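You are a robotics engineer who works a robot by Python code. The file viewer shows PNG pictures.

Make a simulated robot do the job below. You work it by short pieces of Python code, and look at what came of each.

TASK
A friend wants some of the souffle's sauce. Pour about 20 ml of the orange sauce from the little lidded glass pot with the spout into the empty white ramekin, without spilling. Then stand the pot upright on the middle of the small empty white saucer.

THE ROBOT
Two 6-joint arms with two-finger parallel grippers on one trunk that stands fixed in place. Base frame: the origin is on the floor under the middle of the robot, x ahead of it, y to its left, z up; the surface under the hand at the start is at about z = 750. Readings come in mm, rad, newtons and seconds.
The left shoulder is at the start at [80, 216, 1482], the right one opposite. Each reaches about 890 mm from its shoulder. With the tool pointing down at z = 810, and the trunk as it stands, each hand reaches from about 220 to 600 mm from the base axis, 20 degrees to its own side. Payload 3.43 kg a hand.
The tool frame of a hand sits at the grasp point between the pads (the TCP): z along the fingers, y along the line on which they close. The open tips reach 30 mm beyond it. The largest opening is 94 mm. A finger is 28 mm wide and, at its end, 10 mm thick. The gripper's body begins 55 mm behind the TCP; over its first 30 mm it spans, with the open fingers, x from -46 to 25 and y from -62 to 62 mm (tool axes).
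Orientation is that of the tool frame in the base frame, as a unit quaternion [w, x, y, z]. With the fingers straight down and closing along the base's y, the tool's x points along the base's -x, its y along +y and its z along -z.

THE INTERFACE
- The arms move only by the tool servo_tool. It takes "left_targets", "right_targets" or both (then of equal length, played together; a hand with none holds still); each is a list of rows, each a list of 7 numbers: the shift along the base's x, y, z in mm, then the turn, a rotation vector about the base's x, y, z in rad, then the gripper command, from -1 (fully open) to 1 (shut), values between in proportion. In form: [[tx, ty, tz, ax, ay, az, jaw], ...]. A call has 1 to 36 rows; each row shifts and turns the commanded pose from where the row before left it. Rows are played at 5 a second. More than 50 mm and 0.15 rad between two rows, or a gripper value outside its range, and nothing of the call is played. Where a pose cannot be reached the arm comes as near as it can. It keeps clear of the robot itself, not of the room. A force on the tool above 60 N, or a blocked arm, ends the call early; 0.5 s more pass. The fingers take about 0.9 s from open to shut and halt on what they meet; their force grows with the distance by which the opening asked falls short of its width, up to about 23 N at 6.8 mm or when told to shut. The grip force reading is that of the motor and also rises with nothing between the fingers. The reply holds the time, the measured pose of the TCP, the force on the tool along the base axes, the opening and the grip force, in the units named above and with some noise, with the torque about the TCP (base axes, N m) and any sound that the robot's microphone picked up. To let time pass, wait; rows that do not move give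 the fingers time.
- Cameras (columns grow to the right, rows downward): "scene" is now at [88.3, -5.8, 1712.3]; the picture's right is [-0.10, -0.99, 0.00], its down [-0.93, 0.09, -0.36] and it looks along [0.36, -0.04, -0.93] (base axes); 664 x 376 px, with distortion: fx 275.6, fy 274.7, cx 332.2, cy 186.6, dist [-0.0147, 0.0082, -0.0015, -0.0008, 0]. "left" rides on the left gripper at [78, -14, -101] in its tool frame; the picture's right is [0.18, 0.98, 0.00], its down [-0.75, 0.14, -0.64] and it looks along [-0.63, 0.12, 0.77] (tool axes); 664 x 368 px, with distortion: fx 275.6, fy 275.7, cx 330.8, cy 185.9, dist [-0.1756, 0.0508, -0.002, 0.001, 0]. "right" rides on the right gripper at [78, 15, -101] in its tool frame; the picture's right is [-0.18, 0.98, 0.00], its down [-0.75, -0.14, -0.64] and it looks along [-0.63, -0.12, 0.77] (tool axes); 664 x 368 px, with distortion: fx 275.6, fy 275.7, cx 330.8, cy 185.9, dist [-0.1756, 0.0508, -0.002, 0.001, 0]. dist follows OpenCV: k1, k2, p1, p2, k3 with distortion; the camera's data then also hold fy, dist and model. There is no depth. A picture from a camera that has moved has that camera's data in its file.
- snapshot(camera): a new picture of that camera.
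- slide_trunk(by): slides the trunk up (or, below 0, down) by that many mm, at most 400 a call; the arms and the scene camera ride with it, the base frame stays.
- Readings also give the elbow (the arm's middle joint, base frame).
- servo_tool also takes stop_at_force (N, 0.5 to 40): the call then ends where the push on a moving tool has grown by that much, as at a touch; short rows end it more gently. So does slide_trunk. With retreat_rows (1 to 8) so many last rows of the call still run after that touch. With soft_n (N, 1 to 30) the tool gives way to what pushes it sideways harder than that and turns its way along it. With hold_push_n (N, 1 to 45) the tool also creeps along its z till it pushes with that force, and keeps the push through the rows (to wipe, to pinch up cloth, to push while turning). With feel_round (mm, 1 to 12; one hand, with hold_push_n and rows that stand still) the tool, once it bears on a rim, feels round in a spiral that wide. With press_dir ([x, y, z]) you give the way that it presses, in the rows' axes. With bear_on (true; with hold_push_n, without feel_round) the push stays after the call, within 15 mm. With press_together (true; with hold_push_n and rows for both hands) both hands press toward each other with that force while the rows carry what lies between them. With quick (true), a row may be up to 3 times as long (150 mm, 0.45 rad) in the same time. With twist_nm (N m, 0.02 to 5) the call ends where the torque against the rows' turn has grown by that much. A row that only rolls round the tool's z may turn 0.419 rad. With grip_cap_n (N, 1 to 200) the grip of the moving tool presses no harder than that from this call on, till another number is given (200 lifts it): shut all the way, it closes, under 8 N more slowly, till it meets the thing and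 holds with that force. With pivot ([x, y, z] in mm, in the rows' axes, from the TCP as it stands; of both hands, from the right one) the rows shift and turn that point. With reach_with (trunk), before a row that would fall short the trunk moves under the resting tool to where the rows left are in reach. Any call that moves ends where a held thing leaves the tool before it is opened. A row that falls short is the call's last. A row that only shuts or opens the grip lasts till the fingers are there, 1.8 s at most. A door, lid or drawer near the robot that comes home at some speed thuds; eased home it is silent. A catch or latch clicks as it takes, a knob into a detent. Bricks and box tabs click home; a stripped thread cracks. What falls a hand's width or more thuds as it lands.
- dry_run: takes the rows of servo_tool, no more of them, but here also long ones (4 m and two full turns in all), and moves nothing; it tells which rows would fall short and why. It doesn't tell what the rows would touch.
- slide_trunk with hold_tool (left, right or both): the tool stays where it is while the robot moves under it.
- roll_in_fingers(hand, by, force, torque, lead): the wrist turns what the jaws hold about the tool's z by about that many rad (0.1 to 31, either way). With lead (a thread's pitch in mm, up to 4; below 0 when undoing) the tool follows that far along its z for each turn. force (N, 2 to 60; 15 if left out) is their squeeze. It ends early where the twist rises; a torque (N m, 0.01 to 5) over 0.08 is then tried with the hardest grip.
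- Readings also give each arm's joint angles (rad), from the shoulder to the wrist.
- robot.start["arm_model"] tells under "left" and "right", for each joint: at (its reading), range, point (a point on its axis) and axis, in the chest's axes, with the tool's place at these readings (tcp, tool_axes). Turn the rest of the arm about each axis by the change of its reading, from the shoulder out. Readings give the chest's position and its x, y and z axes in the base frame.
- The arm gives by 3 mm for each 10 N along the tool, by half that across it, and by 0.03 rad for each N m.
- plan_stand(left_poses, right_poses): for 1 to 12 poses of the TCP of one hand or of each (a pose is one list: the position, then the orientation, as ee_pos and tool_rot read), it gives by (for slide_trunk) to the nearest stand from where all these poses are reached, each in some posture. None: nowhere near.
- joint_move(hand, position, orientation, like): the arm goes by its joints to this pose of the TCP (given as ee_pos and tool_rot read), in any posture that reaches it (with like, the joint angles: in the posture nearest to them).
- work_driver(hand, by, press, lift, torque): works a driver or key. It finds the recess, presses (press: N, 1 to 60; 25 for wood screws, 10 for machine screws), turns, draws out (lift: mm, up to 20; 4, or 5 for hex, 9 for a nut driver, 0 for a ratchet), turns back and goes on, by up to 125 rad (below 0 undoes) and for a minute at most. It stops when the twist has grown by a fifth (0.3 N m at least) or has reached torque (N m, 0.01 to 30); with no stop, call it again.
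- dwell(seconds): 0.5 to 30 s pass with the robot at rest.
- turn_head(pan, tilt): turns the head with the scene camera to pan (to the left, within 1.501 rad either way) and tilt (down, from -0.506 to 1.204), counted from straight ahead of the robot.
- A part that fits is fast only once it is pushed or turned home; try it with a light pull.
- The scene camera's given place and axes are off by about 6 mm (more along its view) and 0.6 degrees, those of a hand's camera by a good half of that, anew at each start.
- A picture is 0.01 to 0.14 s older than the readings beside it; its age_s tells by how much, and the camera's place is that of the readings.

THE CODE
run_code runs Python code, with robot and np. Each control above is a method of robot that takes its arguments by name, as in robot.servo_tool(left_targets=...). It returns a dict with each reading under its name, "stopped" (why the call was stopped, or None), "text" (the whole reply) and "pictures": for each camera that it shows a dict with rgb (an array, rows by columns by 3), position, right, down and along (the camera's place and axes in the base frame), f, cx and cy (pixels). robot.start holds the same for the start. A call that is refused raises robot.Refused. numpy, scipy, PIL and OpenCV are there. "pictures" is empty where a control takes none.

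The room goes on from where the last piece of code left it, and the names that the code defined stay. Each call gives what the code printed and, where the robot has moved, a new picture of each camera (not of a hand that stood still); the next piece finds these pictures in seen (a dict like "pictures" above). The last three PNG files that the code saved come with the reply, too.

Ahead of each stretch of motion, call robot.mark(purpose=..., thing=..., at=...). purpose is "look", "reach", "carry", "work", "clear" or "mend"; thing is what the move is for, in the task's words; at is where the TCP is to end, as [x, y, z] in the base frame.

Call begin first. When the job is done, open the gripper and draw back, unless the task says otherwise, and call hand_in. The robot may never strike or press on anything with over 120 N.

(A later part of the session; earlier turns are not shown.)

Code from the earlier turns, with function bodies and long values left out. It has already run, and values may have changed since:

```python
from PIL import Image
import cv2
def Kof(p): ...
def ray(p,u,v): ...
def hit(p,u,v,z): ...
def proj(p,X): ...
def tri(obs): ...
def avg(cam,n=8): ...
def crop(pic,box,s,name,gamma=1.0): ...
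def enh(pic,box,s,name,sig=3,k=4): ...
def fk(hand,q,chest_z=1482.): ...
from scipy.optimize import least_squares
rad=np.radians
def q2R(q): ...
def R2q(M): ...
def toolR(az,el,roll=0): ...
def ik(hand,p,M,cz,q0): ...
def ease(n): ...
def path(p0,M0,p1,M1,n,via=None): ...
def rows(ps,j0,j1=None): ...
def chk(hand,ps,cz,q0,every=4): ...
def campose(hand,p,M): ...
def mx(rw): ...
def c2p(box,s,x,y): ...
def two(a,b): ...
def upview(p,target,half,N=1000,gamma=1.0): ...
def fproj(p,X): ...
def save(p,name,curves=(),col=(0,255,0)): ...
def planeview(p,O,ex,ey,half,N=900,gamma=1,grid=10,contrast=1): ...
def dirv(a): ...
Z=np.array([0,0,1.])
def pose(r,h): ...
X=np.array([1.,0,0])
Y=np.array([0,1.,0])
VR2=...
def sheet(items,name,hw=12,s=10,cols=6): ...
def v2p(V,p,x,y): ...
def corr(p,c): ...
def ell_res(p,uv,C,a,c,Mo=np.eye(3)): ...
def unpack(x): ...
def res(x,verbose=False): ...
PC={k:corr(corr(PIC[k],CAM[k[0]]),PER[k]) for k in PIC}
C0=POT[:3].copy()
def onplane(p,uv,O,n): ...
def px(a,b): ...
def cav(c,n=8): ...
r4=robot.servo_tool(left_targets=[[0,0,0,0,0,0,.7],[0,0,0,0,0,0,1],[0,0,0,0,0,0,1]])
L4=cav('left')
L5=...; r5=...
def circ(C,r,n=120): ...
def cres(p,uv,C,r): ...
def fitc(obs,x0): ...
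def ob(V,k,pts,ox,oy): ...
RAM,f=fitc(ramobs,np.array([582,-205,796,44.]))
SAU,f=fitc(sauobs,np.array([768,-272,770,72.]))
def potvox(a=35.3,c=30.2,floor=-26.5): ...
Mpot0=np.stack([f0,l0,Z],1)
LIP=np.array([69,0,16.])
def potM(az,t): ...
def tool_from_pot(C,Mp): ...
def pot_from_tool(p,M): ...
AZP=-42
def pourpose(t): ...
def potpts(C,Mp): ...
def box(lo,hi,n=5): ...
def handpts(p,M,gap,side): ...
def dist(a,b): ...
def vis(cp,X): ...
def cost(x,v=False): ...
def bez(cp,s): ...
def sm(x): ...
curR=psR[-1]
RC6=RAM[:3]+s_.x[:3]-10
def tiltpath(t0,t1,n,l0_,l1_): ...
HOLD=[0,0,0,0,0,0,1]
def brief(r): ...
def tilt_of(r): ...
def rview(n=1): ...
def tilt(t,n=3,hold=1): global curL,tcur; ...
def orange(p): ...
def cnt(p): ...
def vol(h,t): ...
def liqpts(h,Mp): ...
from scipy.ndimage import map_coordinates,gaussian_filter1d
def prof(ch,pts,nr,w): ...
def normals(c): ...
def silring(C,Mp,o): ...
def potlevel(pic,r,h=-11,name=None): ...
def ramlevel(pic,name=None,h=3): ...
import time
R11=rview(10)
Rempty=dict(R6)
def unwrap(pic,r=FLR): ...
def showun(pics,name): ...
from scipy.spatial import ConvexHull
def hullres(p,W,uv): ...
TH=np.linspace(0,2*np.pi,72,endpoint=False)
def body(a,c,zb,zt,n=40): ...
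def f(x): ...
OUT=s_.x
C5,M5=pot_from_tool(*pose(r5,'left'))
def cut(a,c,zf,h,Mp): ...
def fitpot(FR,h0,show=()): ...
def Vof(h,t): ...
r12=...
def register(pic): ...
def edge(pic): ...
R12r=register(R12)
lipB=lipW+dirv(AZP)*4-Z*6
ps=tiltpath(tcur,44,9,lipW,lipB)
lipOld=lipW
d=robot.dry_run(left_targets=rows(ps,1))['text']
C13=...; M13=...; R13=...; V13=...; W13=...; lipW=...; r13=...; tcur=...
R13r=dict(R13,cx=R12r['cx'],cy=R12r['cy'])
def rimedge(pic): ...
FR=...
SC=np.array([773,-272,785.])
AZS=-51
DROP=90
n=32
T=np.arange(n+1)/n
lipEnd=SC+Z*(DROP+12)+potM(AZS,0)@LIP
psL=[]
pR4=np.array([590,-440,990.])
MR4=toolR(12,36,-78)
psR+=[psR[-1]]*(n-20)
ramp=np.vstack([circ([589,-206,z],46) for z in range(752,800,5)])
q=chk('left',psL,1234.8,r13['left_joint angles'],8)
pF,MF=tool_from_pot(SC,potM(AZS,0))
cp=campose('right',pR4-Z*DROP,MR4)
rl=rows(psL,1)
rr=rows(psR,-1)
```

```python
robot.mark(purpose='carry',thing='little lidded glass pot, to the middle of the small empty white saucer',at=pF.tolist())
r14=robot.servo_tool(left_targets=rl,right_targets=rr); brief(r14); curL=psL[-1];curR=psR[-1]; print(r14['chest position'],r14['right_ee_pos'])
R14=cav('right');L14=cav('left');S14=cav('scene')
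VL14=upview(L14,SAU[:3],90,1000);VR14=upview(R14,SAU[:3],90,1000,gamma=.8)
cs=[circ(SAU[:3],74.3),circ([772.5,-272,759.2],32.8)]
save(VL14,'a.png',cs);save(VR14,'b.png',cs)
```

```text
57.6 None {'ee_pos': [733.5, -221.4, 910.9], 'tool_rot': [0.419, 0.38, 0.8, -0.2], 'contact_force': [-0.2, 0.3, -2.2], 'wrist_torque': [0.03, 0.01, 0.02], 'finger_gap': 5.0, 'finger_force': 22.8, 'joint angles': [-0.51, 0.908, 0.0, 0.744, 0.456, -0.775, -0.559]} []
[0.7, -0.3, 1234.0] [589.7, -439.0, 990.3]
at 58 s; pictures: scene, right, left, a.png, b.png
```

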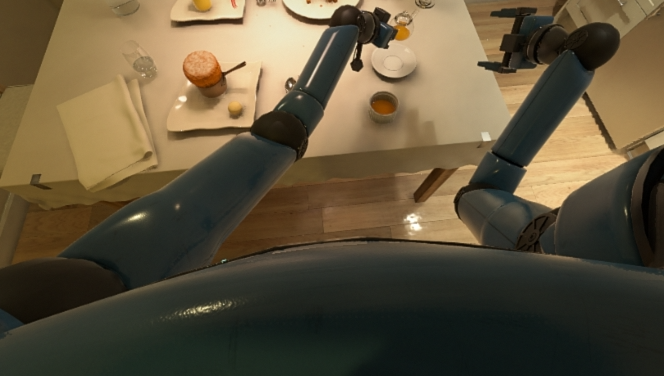

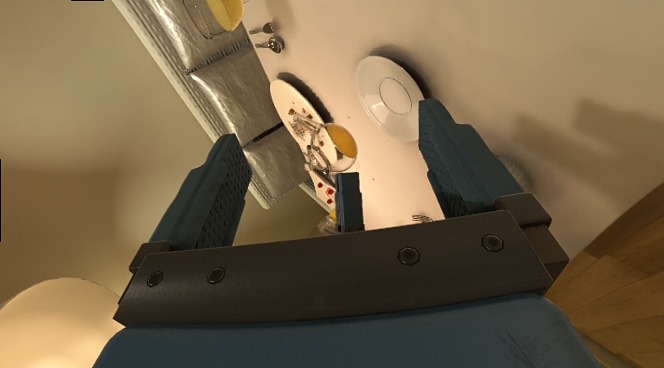

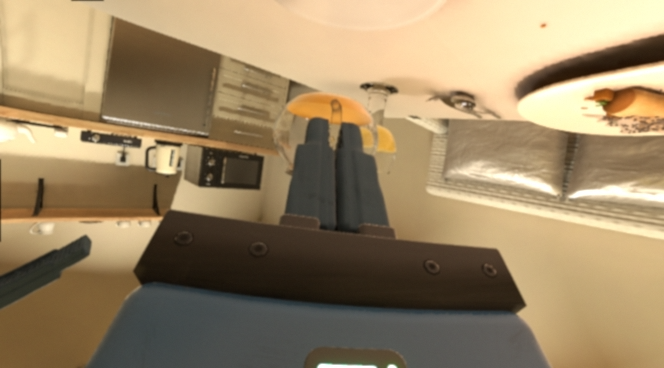

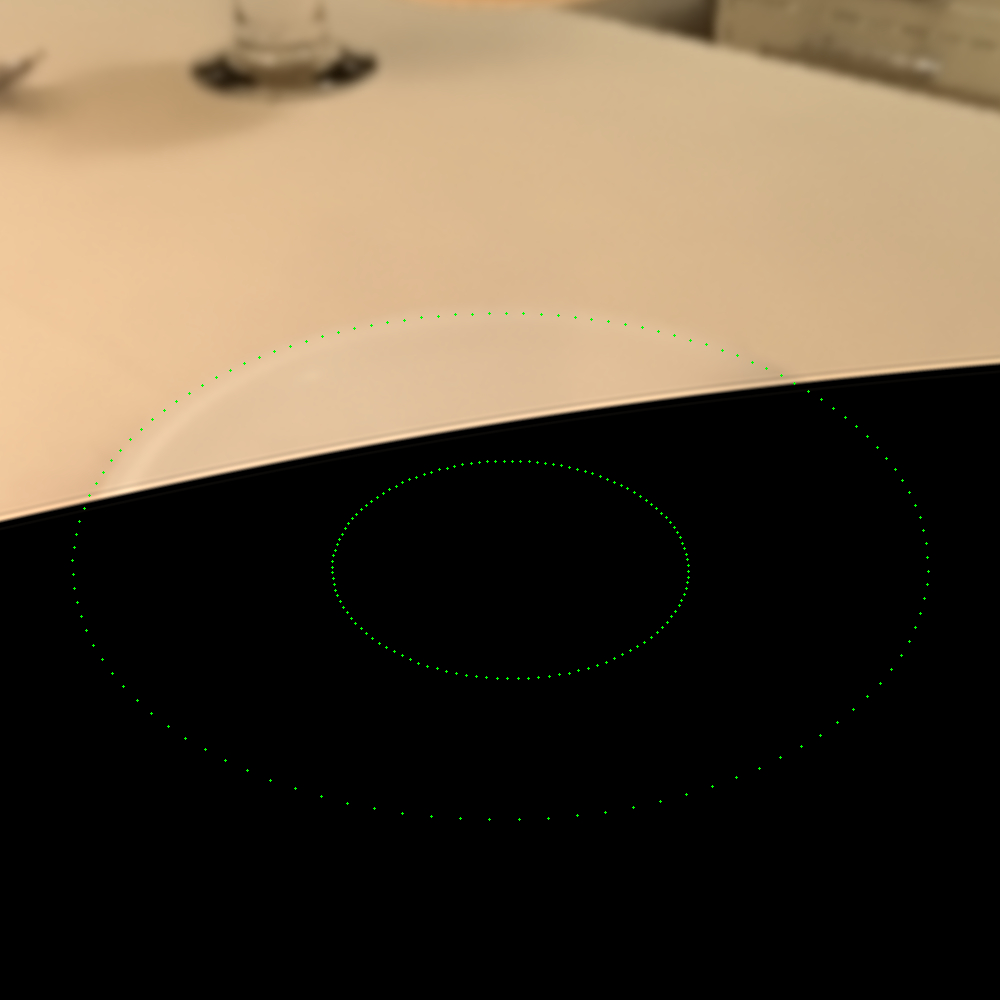

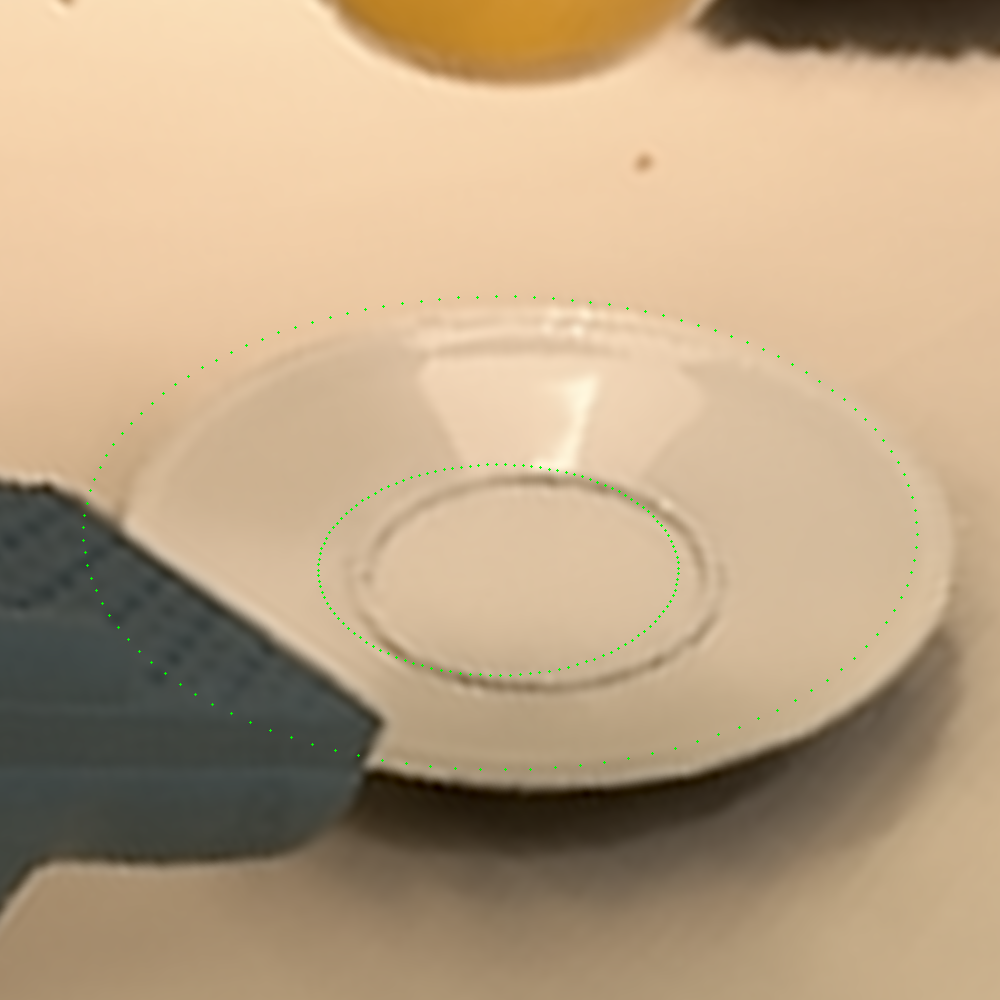

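```python
r15=robot.slide_trunk(by=-85); brief(r15); print(r15['chest position'],r15['right_ee_pos'])
curL=(curL[0]-Z*85,curL[1]);curR=(curR[0]-Z*85,curR[1])
R15=cav('right');L15=cav('left');S15=cav('scene')
C15,M15=pot_from_tool(*pose(r15,'left')); print(C15)
VL15=upview(L15,[773,-272,785],90,1000);VR15=upview(R15,[773,-272,785],90,1000,gamma=.8)
save(VL15,'a.png');save(VR15,'b.png')
```

```text
59.2 None {'ee_pos': [733.4, -222.2, 827.0], 'tool_rot': [0.419, 0.38, 0.8, -0.2], 'contact_force': [-0.3, -0.4, -0.6], 'wrist_torque': [0.06, 0.06, -0.03], 'finger_gap': 5.0, 'finger_force': 22.7, 'joint angles': [-0.51, 0.906, 0.0, 0.738, 0.457, -0.77, -0.562]} []
[0.1, 0.3, 1151.3] [590.1, -438.3, 904.8]
[ 773.113 -272.052  803.055]
at 59 s; pictures: scene, right, left, a.png, b.png
```

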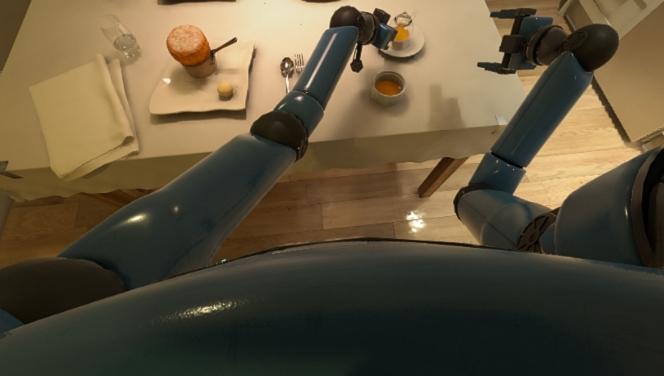

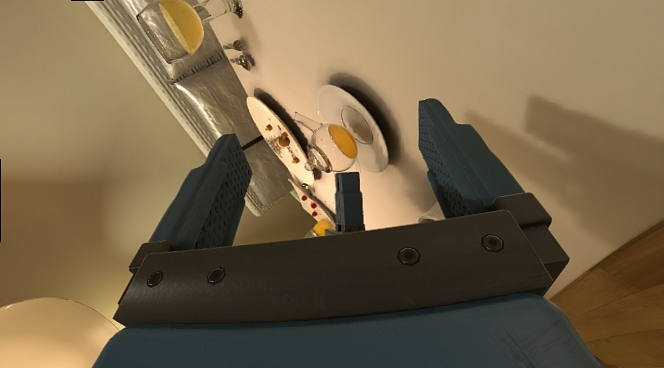

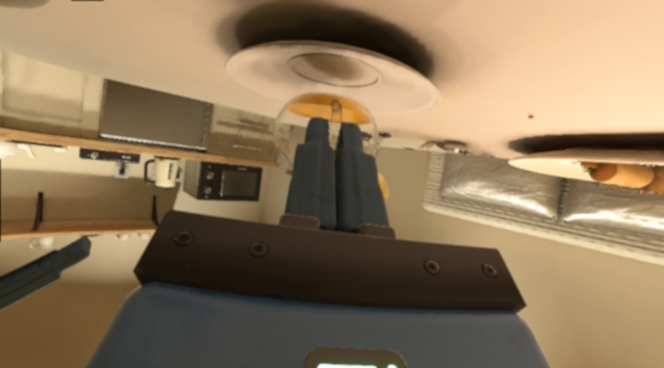

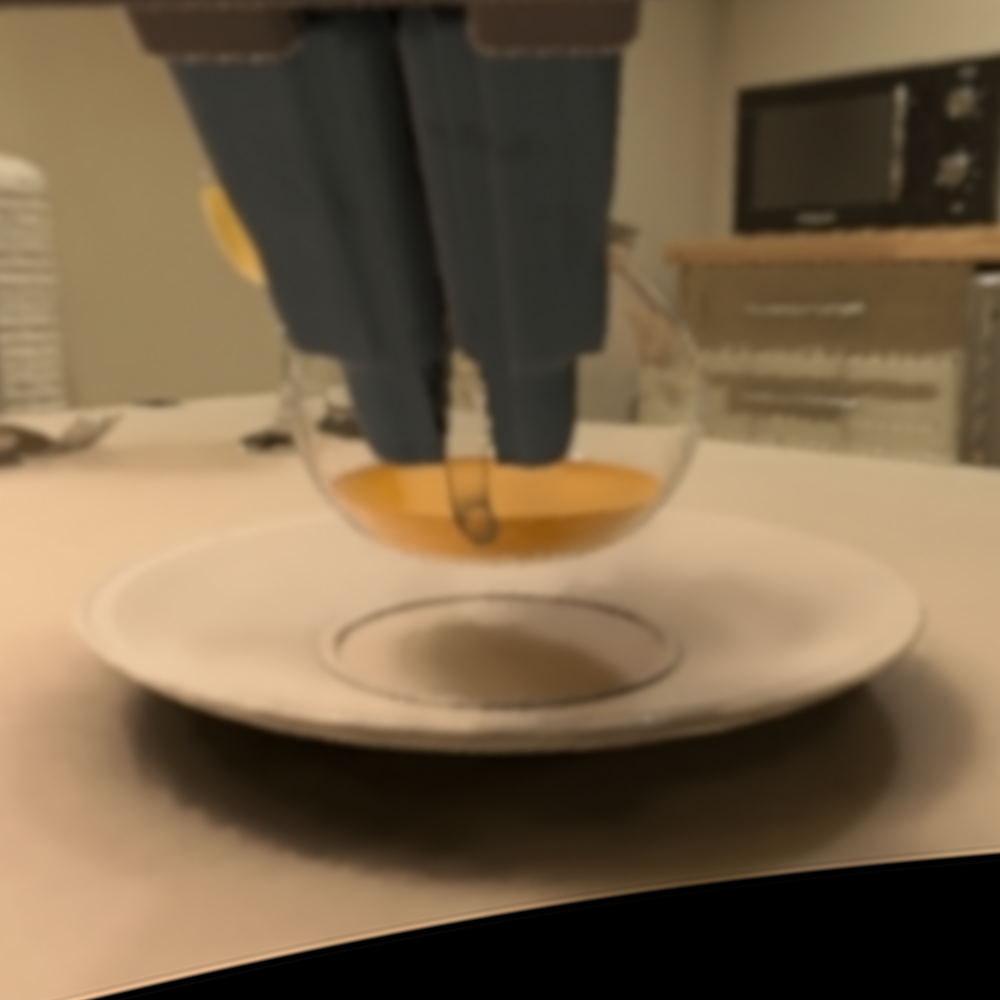

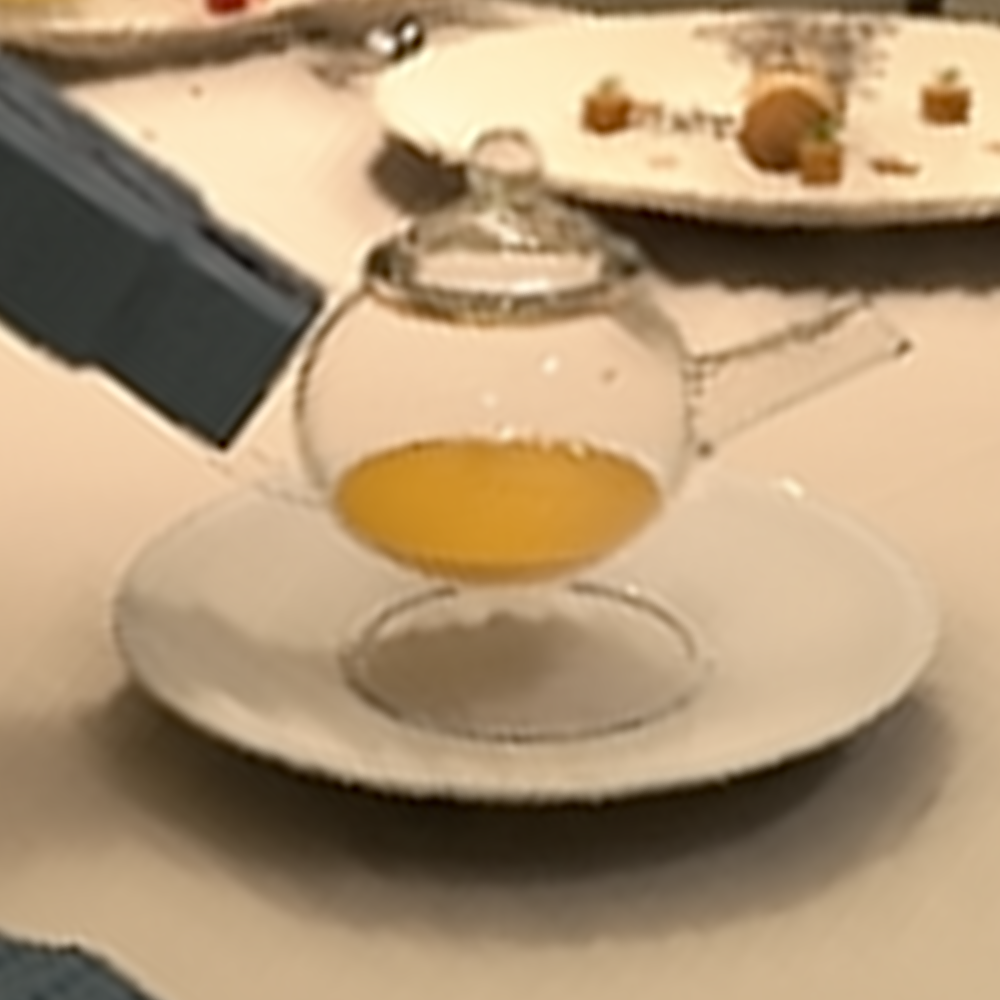

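```python
W15=upview(L15,C15,48,1000); save(W15,'a.png')
FR2=FR+[dict(V=VL15,C=C15,M=M15,k=9,out=[(289,400),(298,450),(325,500),(370,540),(430,562),(497,568),(570,561),(625,538),(672,495),(700,440),(703,390),(690,335)],liq=[(332,483),(350,470),(380,463),(580,459),(630,468),(662,487),(645,513),(600,541),(550,555),(497,559),(440,555),(390,540),(350,510)],near=[(380,507),(430,516),(520,519),(590,513),(635,503)]),
 dict(V=VR15,C=C15,M=M15,k=10,out=[(293,405),(303,350),(335,300),(300,465),(330,520),(380,562),(440,585),(500,591),(560,585),(620,560),(668,515),(695,460),(700,400),(688,345)],liq=[(335,497),(355,467),(420,444),(500,437),(580,445),(640,468),(662,497),(640,535),(580,570),(500,584),(420,571),(360,535)],near=[])]
XF2=fitpot(FR2,[-10,-10,-10,-15,-15,-17,-17,-18,-18,-16,-16])
print('well',tri([(VL15,501,645),(VR15,527,658)]),'pot',tri([(VL15,496,397),(VR15,497,408)]))
print(fitc([(VL15,[(322,650),(681,650),(500,595),(500,706),(400,604),(600,604),(400,695),(600,696)]),(VR15,[(343,660),(711,660),(527,739),(420,595),(630,594),(420,725),(630,725)])],np.array([776,-275,758,32.])))
```

```text
[ 35.144  29.046 -23.933]
0 [-1.3  0.7 -0.9] [0.32, 0.37, 0.43] h -9.89 V 34.9
1 [-0.5  0.9 -1. ] [0.2, 0.17, 0.33] h -9.89 V 34.9
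2 [-0.3  0.4 -0.4] [0.33, 0.51, 0.47] h -9.83 V 35.4
3 [ 1.4  6.5 -0.6] [0.31, 0.56, 0.52] h -10.11 V 35.3
4 [-0.7 -0.4  1.2] [0.35, 0.58] h -15.15 V 21.9
5 [ 1.9  5.4 -1.4] [0.29, 0.46] h -14.66 V 23.2
6 [-0.6  1.4  2.6] [0.32, 0.4] h -16.9 V 18.2
7 [ 1.   6.  -1.8] [0.31, 0.33] h -16.0 V 20.4
8 [-1.2 -0.8  1.9] [0.31, 0.41] h -19.05 V 14.5
9 [ 0.8  5.3 -2.2] [0.21, 0.29] h -18.21 V 16.2
10 [ 0.9 -0.2  0. ] [0.25, 0.4, 0.42] h -15.07 V 18.6
11 [-0.7  0.2 -1.1] [0.25, 0.23] h -15.81 V 16.5
well (array([ 776.13 , -276.384,  754.926]), [1.2, 1.2]) pot (array([ 773.039, -271.294,  803.035]), [0.6, 0.6])
(array([ 775.817, -276.94 ,  756.033,   33.604]), array([ 6. , -4.7,  2. , -4.6,  3.9,  1.3, -4.1, -6.5,  4.9, -1.5,  3.3, -6.1, -7.1,  6. ,  1.9]))
at 59 s; pictures: a.png
```

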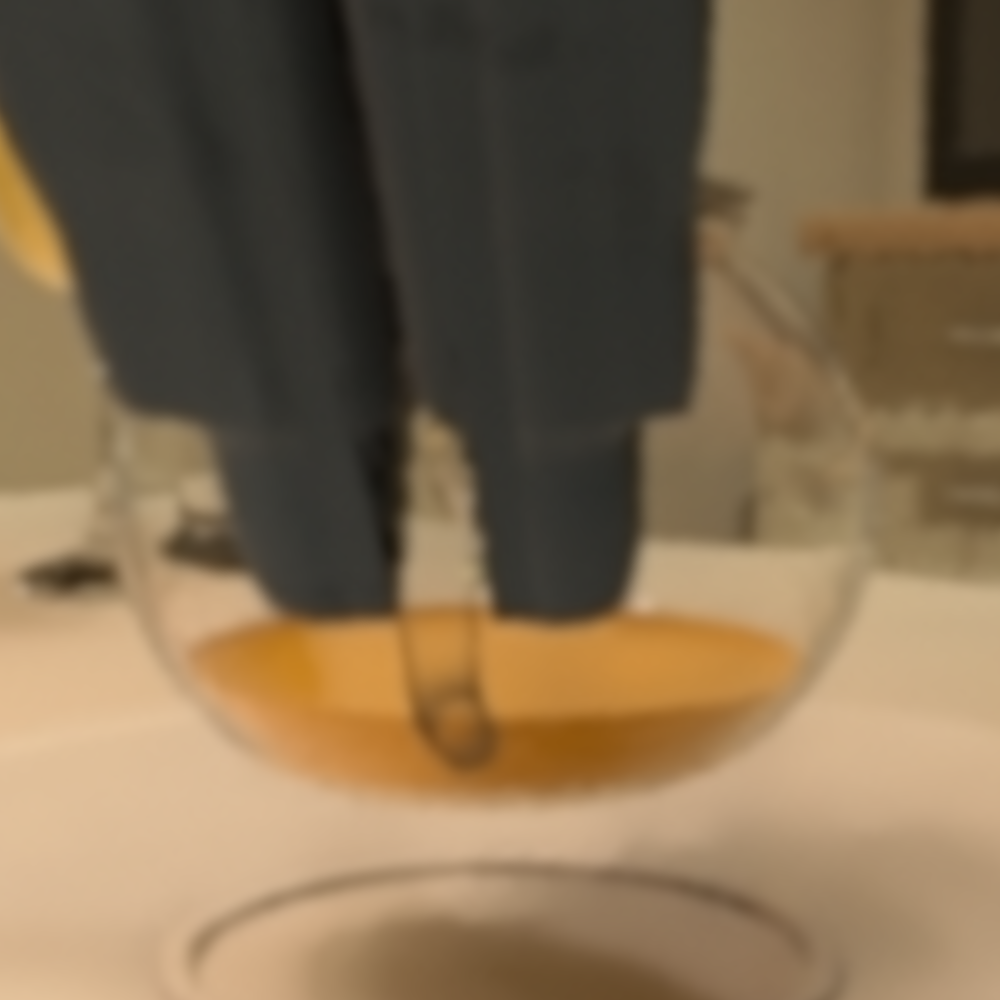

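```python
def same(pic,ref): return dict(ref,rgb=pic['rgb'])
L15b=cav('left',12)
ims=[upview(same(p,L5),C5-Z*12,42,800)['rgb'][150:650] for p in(L4,L5,L14,L15b)]
out=[]
for im in ims:
    im=np.ascontiguousarray(np.clip(im,0,255).astype('uint8'))
    for y in range(100,500,25):
        cv2.putText(im,str(y),(2,y+4),0,.4,(0,255,0))
        for x in range(50,800,50): cv2.circle(im,(x,y),1,(0,255,0),-1)
    out.append(im)
Image.fromarray(np.vstack([np.hstack(out[:2]),np.hstack(out[2:])])).save('a.png')
Vref=upview(L5,C5-Z*12,42,800)
from scipy.signal import find_peaks
for nm,im in zip(('L4','L5','L14','L15'),ims):
    for x0_,x1_ in((440,500),(345,375),(580,620),(250,300)):
        o=[]
        for ch in(1,2):
            g=gaussian_filter1d(im[:,x0_:x1_,ch].mean(1),2,order=1); pk=find_peaks(np.abs(g),height=.45)[0]; o.append([(int(i),round(float(g[i]),1)) for i in pk if 150<i<480])
        print(nm,x0_,o)
print(tilt_of(r4),tilt_of(r5),tilt_of(r14),tilt_of(r15))
```

```text
L4 440 [[(266, 5.7), (291, -3.7), (366, -0.7), (418, 3.1), (437, -4.0)], [(250, -0.7), (266, 3.2), (292, -3.6), (418, 3.3), (437, -3.8)]]
L4 345 [[(168, 0.6), (199, -4.3), (215, 1.1), (293, -3.2), (419, 3.5), (438, -4.3), (478, -0.5)], [(168, 0.6), (200, -4.8), (293, -2.5), (315, 0.5), (419, 3.3), (438, -4.3)]]
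L4 580 [[(176, -2.0), (200, 1.9), (216, 1.9), (284, -2.9), (355, -0.6), (379, 1.0), (399, -1.7)], [(176, -1.4), (198, 1.3), (219, 0.6), (285, -3.2), (377, 1.5), (400, -1.3)]]
L4 250 [[(263, 4.8), (290, -3.0), (405, 2.6), (426, -4.1), (446, 0.8)], [(248, -0.5), (263, 2.7), (289, -2.8), (405, 2.6), (426, -4.2), (447, 0.6)]]
L5 440 [[(266, 5.8), (294, -3.9), (420, 3.7), (456, -0.7)], [(250, -0.7), (266, 3.2), (295, -3.5), (419, 4.0), (455, -0.8)]]
L5 345 [[(151, 2.1), (199, -4.7), (215, 1.1), (295, -3.3), (392, 0.6), (420, 3.7)], [(151, 1.8), (200, -5.2), (295, -2.5), (315, 0.6), (420, 3.8)]]
L5 580 [[(206, -5.3), (223, 1.2), (286, -2.7), (381, 1.8), (404, -0.8), (434, 0.9)], [(207, -6.1), (224, 0.6), (287, -2.9), (382, 2.3), (405, -0.5), (433, 0.8)]]
L5 250 [[(263, 4.7), (290, -2.5), (408, 2.8), (428, -0.6)], [(248, -0.6), (263, 2.4), (290, -2.2), (407, 3.0), (428, -0.7)]]
L14 440 [[(266, 4.7), (360, -1.1), (417, 1.9), (442, 1.0)], [(252, -0.7), (266, 1.7), (282, -0.8), (360, -1.0), (417, 2.9), (441, 1.5)]]
L14 345 [[(160, 0.8), (238, -1.0), (254, 1.5), (318, -1.5), (343, 0.7), (364, -0.7), (397, 1.7), (420, 1.9)], [(159, 0.9), (240, -2.4), (257, 0.7), (321, -0.6), (363, -0.6), (398, 1.1), (420, 3.0)]]
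L14 580 [[(267, 0.9), (350, -0.5), (379, 0.6), (402, -1.9), (440, -0.7), (463, 5.0)], [(256, -1.5), (368, 0.9), (380, 1.0), (402, -1.0), (442, -0.6), (463, 4.5)]]
L14 250 [[(263, 5.2), (353, -0.5), (413, 0.8)], [(249, -0.7), (263, 2.2), (280, -0.6), (413, 1.9)]]
L15 440 [[(266, 5.3), (352, -2.9), (426, 3.3)], [(251, -0.8), (266, 2.4), (283, -0.7), (352, -2.7), (424, 4.0)]]
L15 345 [[(172, 1.7), (248, -2.7), (264, 1.4), (320, -1.6), (353, -1.0), (397, 1.3), (427, 2.5)], [(173, 1.7), (249, -4.2), (267, 0.7), (321, -0.8), (352, -1.1), (423, 3.5)]]
L15 580 [[(193, 3.9), (261, -2.3), (281, 0.6), (341, -2.1), (402, 2.4), (471, -1.1)], [(193, 3.5), (263, -4.0), (286, 0.6), (341, -1.4), (373, 1.0), (401, 2.9), (471, -1.0)]]
L15 250 [[(263, 5.5), (346, -1.4), (387, 0.5), (418, 1.6)], [(248, -0.7), (263, 2.5), (282, -0.5), (346, -1.2), (416, 2.7)]]
-7.489941323242494e-15 0.11785655951005237 -0.11237982960736223 -0.11237982960736223
at 59 s; pictures: a.png
```

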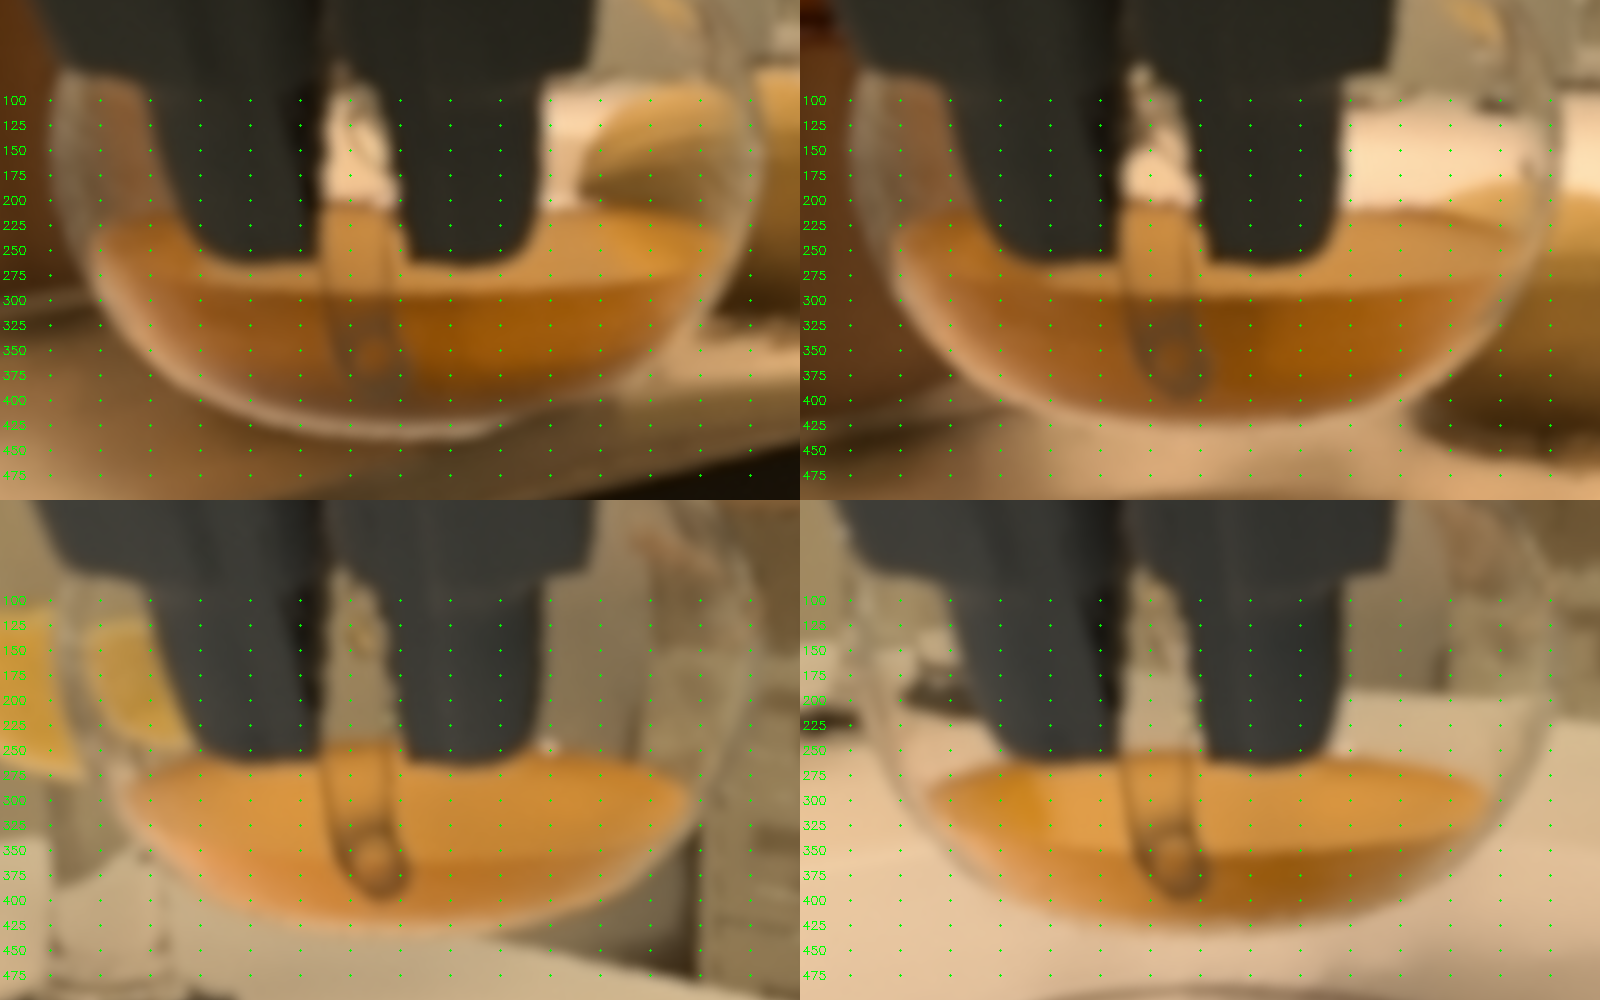

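```python
from scipy.interpolate import PchipInterpolator
def bodyk(rk,zb,n=30):
    zk=np.array([zb,zb+3.5,-17,-10,-3,4,12,21.]); z=np.linspace(zb,21,n); r=PchipInterpolator(zk,rk)(z)
    return np.stack([r[:,None]*np.cos(TH),r[:,None]*np.sin(TH),z[:,None]+0*TH],-1)
def cutB(B,h,Mp):
    B=np.concatenate([B[:1]*[0,0,1],B]); W=B@Mp.T; z=W[...,2]-h
    m=z[:-1]*z[1:]<0; t=(z[:-1]/(z[:-1]-z[1:]+1e-12))[m][:,None]; ring=W[:-1][m]*(1-t)+W[1:][m]*t
    W2=np.roll(W,1,1);z2=np.roll(z,1,1);m=z*z2<0;t=(z/(z-z2+1e-12))[m][:,None]; ring=np.vstack([ring,W[m]*(1-t)+W2[m]*t])
    return np.vstack([W[z<0],ring]),ring
G=[FR2[i] for i in(0,1,2,3,8,9,10,11)]+[dict(V=VR2,C=C0,M=Mpot0,out=[(300,480),(308,425),(305,530),(330,585),(375,630),(440,657),(510,665),(580,652),(640,617),(685,565),(708,500),(708,440)],liq=[(400,456),(510,441),(620,462),(322,520),(350,482),(690,505),(510,652),(420,635),(600,632)],near=[(420,606),(510,615)])]
def f(x,full=False):
    Bi=bodyk(x[:8],x[8]); Bo=body(*OUT[3:6],26).reshape(-1,3); o=[(x[:8]-rk0)/3]
    for i,F_ in enumerate(G):
        h=x[9+4*i]; d=x[10+4*i:13+4*i]-20; V=F_['V']; C=F_['C']+d; sc=V['f']/np.linalg.norm(C-V['position'])
        Lq,ring=cutB(Bi,h,F_['M'])
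        e=[hullres(V,Bo@F_['M'].T+C,F_['out'])/sc,hullres(V,Lq+C,F_['liq'])/sc]+([hullres(V,ring+C,F_['near'])/sc] if F_['near'] else []); o+=e+[d/15]
        if full: print(i,d.round(1),[round(float(np.sqrt((q**2).mean())),2) for q in e],round(h,2),round(ConvexHull(Lq).volume/1000,1))
    return np.concatenate(o)
rk0=35.1*np.sqrt(1-(np.array([-24,-20.5,-17,-10,-3,4,12,21.])/29)**2)
s_=least_squares(f,np.r_[rk0,-24,np.concatenate([[h,20,20,20] for h in(-10,-10,-10,-10,-19,-18,-15,-16,-10)])],diff_step=2e-3,max_nfev=25); print(s_.x[:9],rk0); f(s_.x,True)
pv=np.array([776,-276.6,784.])-np.array([773.0,-271.6,803.0]); print(pv)
```

```text
[ 20.643  24.158  28.844  32.779  34.739  34.674  31.942  24.204 -23.751] [19.703 24.827 28.437 32.947 34.912 34.765 31.954 24.207]
0 [-1.5  0.9 -0.8] [0.3, 0.37, 0.38] -10.11 34.0
1 [-0.4  0.8 -1. ] [0.18, 0.26, 0.32] -9.73 35.3
2 [-0.3  0.3 -0.4] [0.34, 0.5, 0.47] -9.68 35.7
3 [ 1.4  6.  -0.2] [0.29, 0.45, 0.34] -10.11 34.8
4 [-1.3 -0.9  1.8] [0.3, 0.38] -18.88 14.6
5 [ 0.9  5.3 -2.1] [0.22, 0.27] -18.06 16.3
6 [ 1.1 -0.4 -0. ] [0.24, 0.43, 0.38] -15.11 18.3
7 [-0.5  0.3 -1.2] [0.24, 0.22] -16.02 15.8
8 [ 1.5 -1.1  4.9] [0.42, 0.44, 0.19] -8.37 40.0
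[  3.  -5. -19.]
at 59 s; pictures: none, as the robot has not moved
```

```python
Cc,Mc=pot_from_tool(*curL); print(Cc)
pT,MT=tool_from_pot(Cc+[3,-4.6,-16],potM(AZS,-.7))
ps=path(*curL,pT,MT,7); ps+=[(pT-Z*.8*k,MT) for k in range(1,11)]
robot.mark(purpose='carry',thing='little lidded glass pot, onto the middle of the small empty white saucer',at=(pT-Z*4).tolist())
d=robot.dry_run(left_targets=rows(ps,1))['text'];print(d)
if d.startswith('every'):
    r16=robot.servo_tool(left_targets=rows(ps,1),stop_at_force=2.0); print(r16['text'])
    C16,M16=pot_from_tool(*pose(r16,'left')); print(C16,tilt_of(r16))
    R16=cav('right');L16=cav('left')
    save(upview(L16,[776,-276,780],90,1000),'a.png');save(upview(R16,[776,-276,780],90,1000,gamma=.8),'b.png')
```

```text
[ 773. -272.  802.]
every row is in reach
time_s: 62.9
left_ee_pos: [737.4, -226.1, 803.7]
left_tool_rot: [0.424, 0.38, 0.797, -0.202]
left_contact_force: [-0.1, 0.2, 1.5]
left_wrist_torque: [-0.03, 0.0, 0.01]
left_finger_gap: 5.0
left_finger_force: 23.1
left_joint angles: [-0.511, 0.942, 0.0, 0.592, 0.525, -0.66, -0.648]
left_elbow: [355.1, 61.3, 967.4]
right_ee_pos: [588.2, -438.0, 903.5]
right_tool_rot: [-0.381, 0.631, -0.629, 0.247]
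right_contact_force: [0.0, 0.5, 0.1]
right_wrist_torque: [0.0, -0.02, -0.03]
right_finger_gap: 94.2
right_finger_force: 0.1
right_joint angles: [0.639, 0.403, 0.0, 1.927, 0.651, -1.588, -1.939]
right_elbow: [221.7, -321.0, 834.9]
left joints allow a turn about the tool's z of: [2.269, -3.665]
trunk travel left (down, up): [-483.0, 357.0]
chest position: [0.1, 0.2, 1151.3]
chest axes: [[1.0, 0.0, -0.0001], [0.0, 1.0, 0.0], [0.0001, 0.0, 1.0]]
head pan, tilt: [-0.101, 1.199]
stopped in row 16 (left hand): the force on the tool changed by as much as was asked; the commanded pose now lies on the row's line, as far along as the tool got
[ 777.227 -276.223  780.523] -0.8020093380378445
at 63 s; pictures: scene, left, a.png, b.png
```

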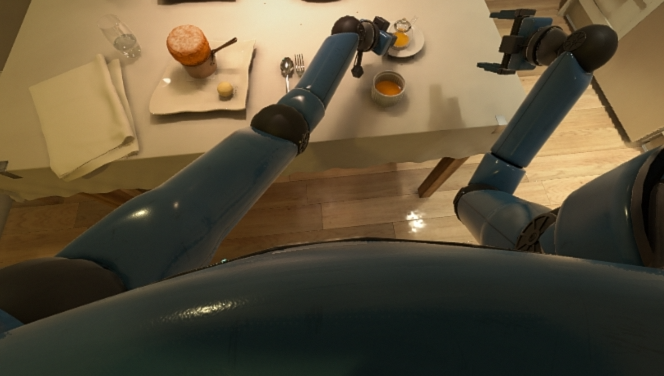

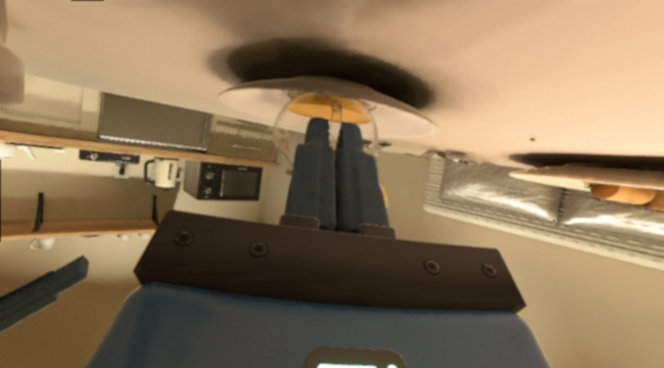

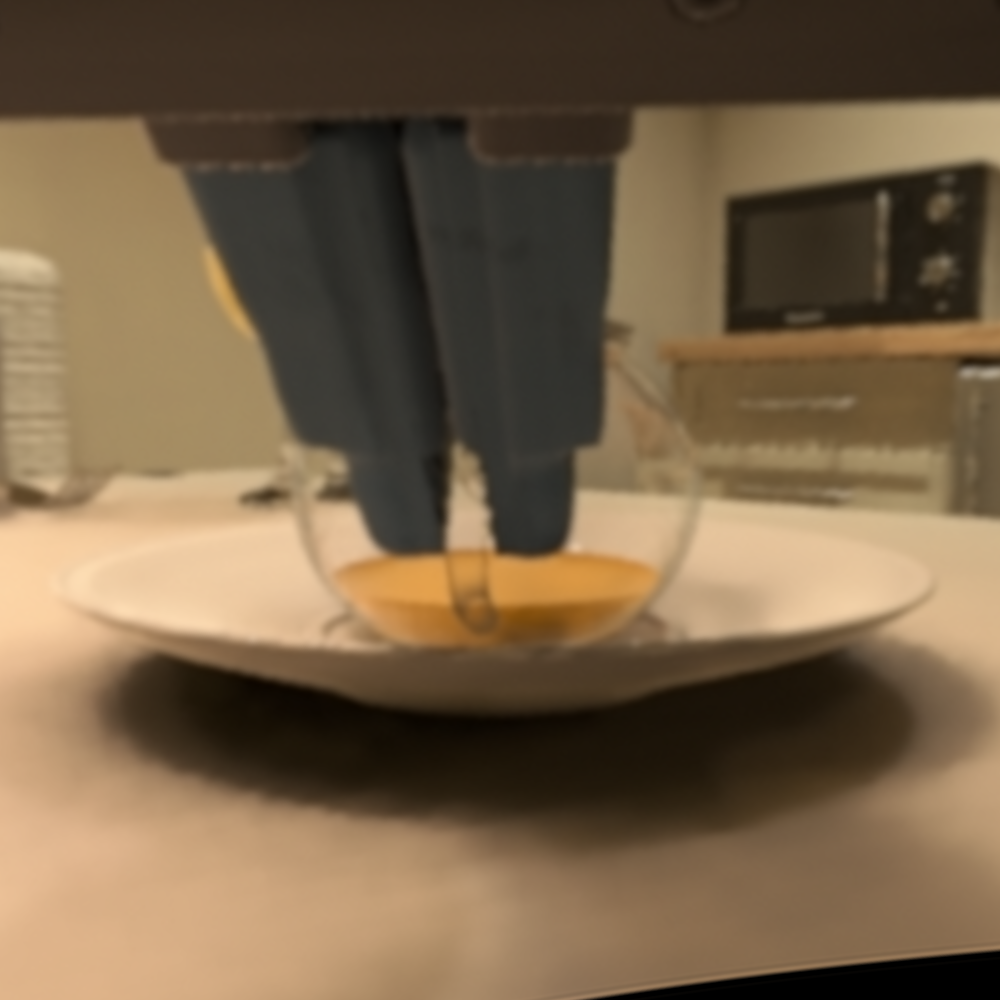

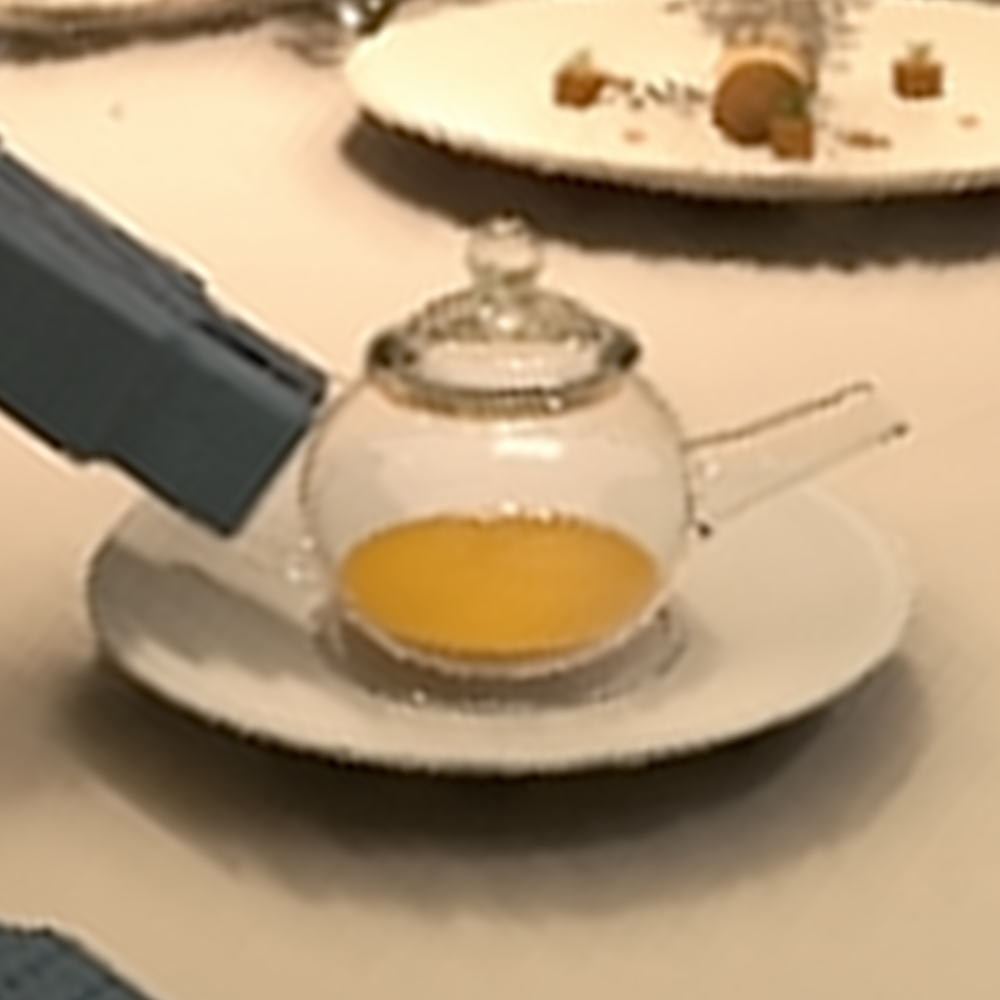

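```python
p16=pT-Z*6; pE=np.array([610,-60,950.])
robot.mark(purpose='clear',thing='little lidded glass pot',at=pE.tolist())
ps=path(p16,MT,pE,MT,12,via=[p16-MT[:,2]*90])
chk('left',ps,1151.3,r16['left_joint angles'],6)
rw=[[0,0,0,0,0,0,.7],[0,0,0,0,0,0,.3]]+rows(ps,.3,-1)
r17=robot.servo_tool(left_targets=rw); print(r17['text'])
R17=cav('right');L17=cav('left');S17=cav('scene')
save(upview(R17,[776,-276,780],90,900,gamma=.8),'a.png')
Image.fromarray(np.hstack([planeview(p,[680,-230,752],-Y,X,180,750,grid=0,gamma=.8) for p in (PC['S2'],S17)])).save('b.png')
Image.fromarray(np.hstack([planeview(p,[680,260,760],-Y,X,280,750,grid=0,gamma=.8) for p in (PC['S0'],S17)])).save('c.png')
```

```text
0 [ 736. -226.  803.] [-0.51  0.95  0.    0.58  0.53 -0.65 -0.65] 0.0 elb [355.  61. 970.] wr [630. -94. 918.]
6 [ 681. -156.  865.] [-0.45  0.64  0.    1.36  0.41 -1.1  -0.45] 0.0 elb [301. 109. 882.] wr [575. -24. 980.]
12 [610. -60. 950.] [-0.33  0.51  0.    1.91  0.46 -1.52 -0.36] 0.0 elb [277. 149. 853.] wr [ 503.   72. 1065.]
time_s: 66.9
left_ee_pos: [611.2, -59.3, 951.1]
left_tool_rot: [0.423, 0.378, 0.798, -0.202]
left_contact_force: [0.1, 0.3, 0.1]
left_wrist_torque: [0.0, 0.02, -0.01]
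left_finger_gap: 93.8
left_finger_force: 0.0
left_joint angles: [-0.326, 0.511, 0.0, 1.909, 0.459, -1.531, -0.358]
left_elbow: [277.7, 146.2, 852.0]
right_ee_pos: [588.4, -438.0, 903.4]
right_tool_rot: [-0.381, 0.631, -0.629, 0.247]
right_contact_force: [-0.4, 0.2, 0.2]
right_wrist_torque: [0.0, 0.0, 0.02]
right_finger_gap: 94.2
right_finger_force: 0.1
right_joint angles: [0.639, 0.403, 0.0, 1.927, 0.651, -1.588, -1.939]
right_elbow: [221.7, -321.0, 834.9]
left joints allow a turn about the tool's z of: [2.618, -3.316]
trunk travel left (down, up): [-483.0, 357.0]
chest position: [0.3, 0.2, 1151.3]
chest axes: [[1.0, 0.0, -0.0003], [0.0, 1.0, 0.0001], [0.0003, -0.0001, 1.0]]
head pan, tilt: [-0.101, 1.199]
at 67 s; pictures: scene, left, a.png, b.png, c.png
```

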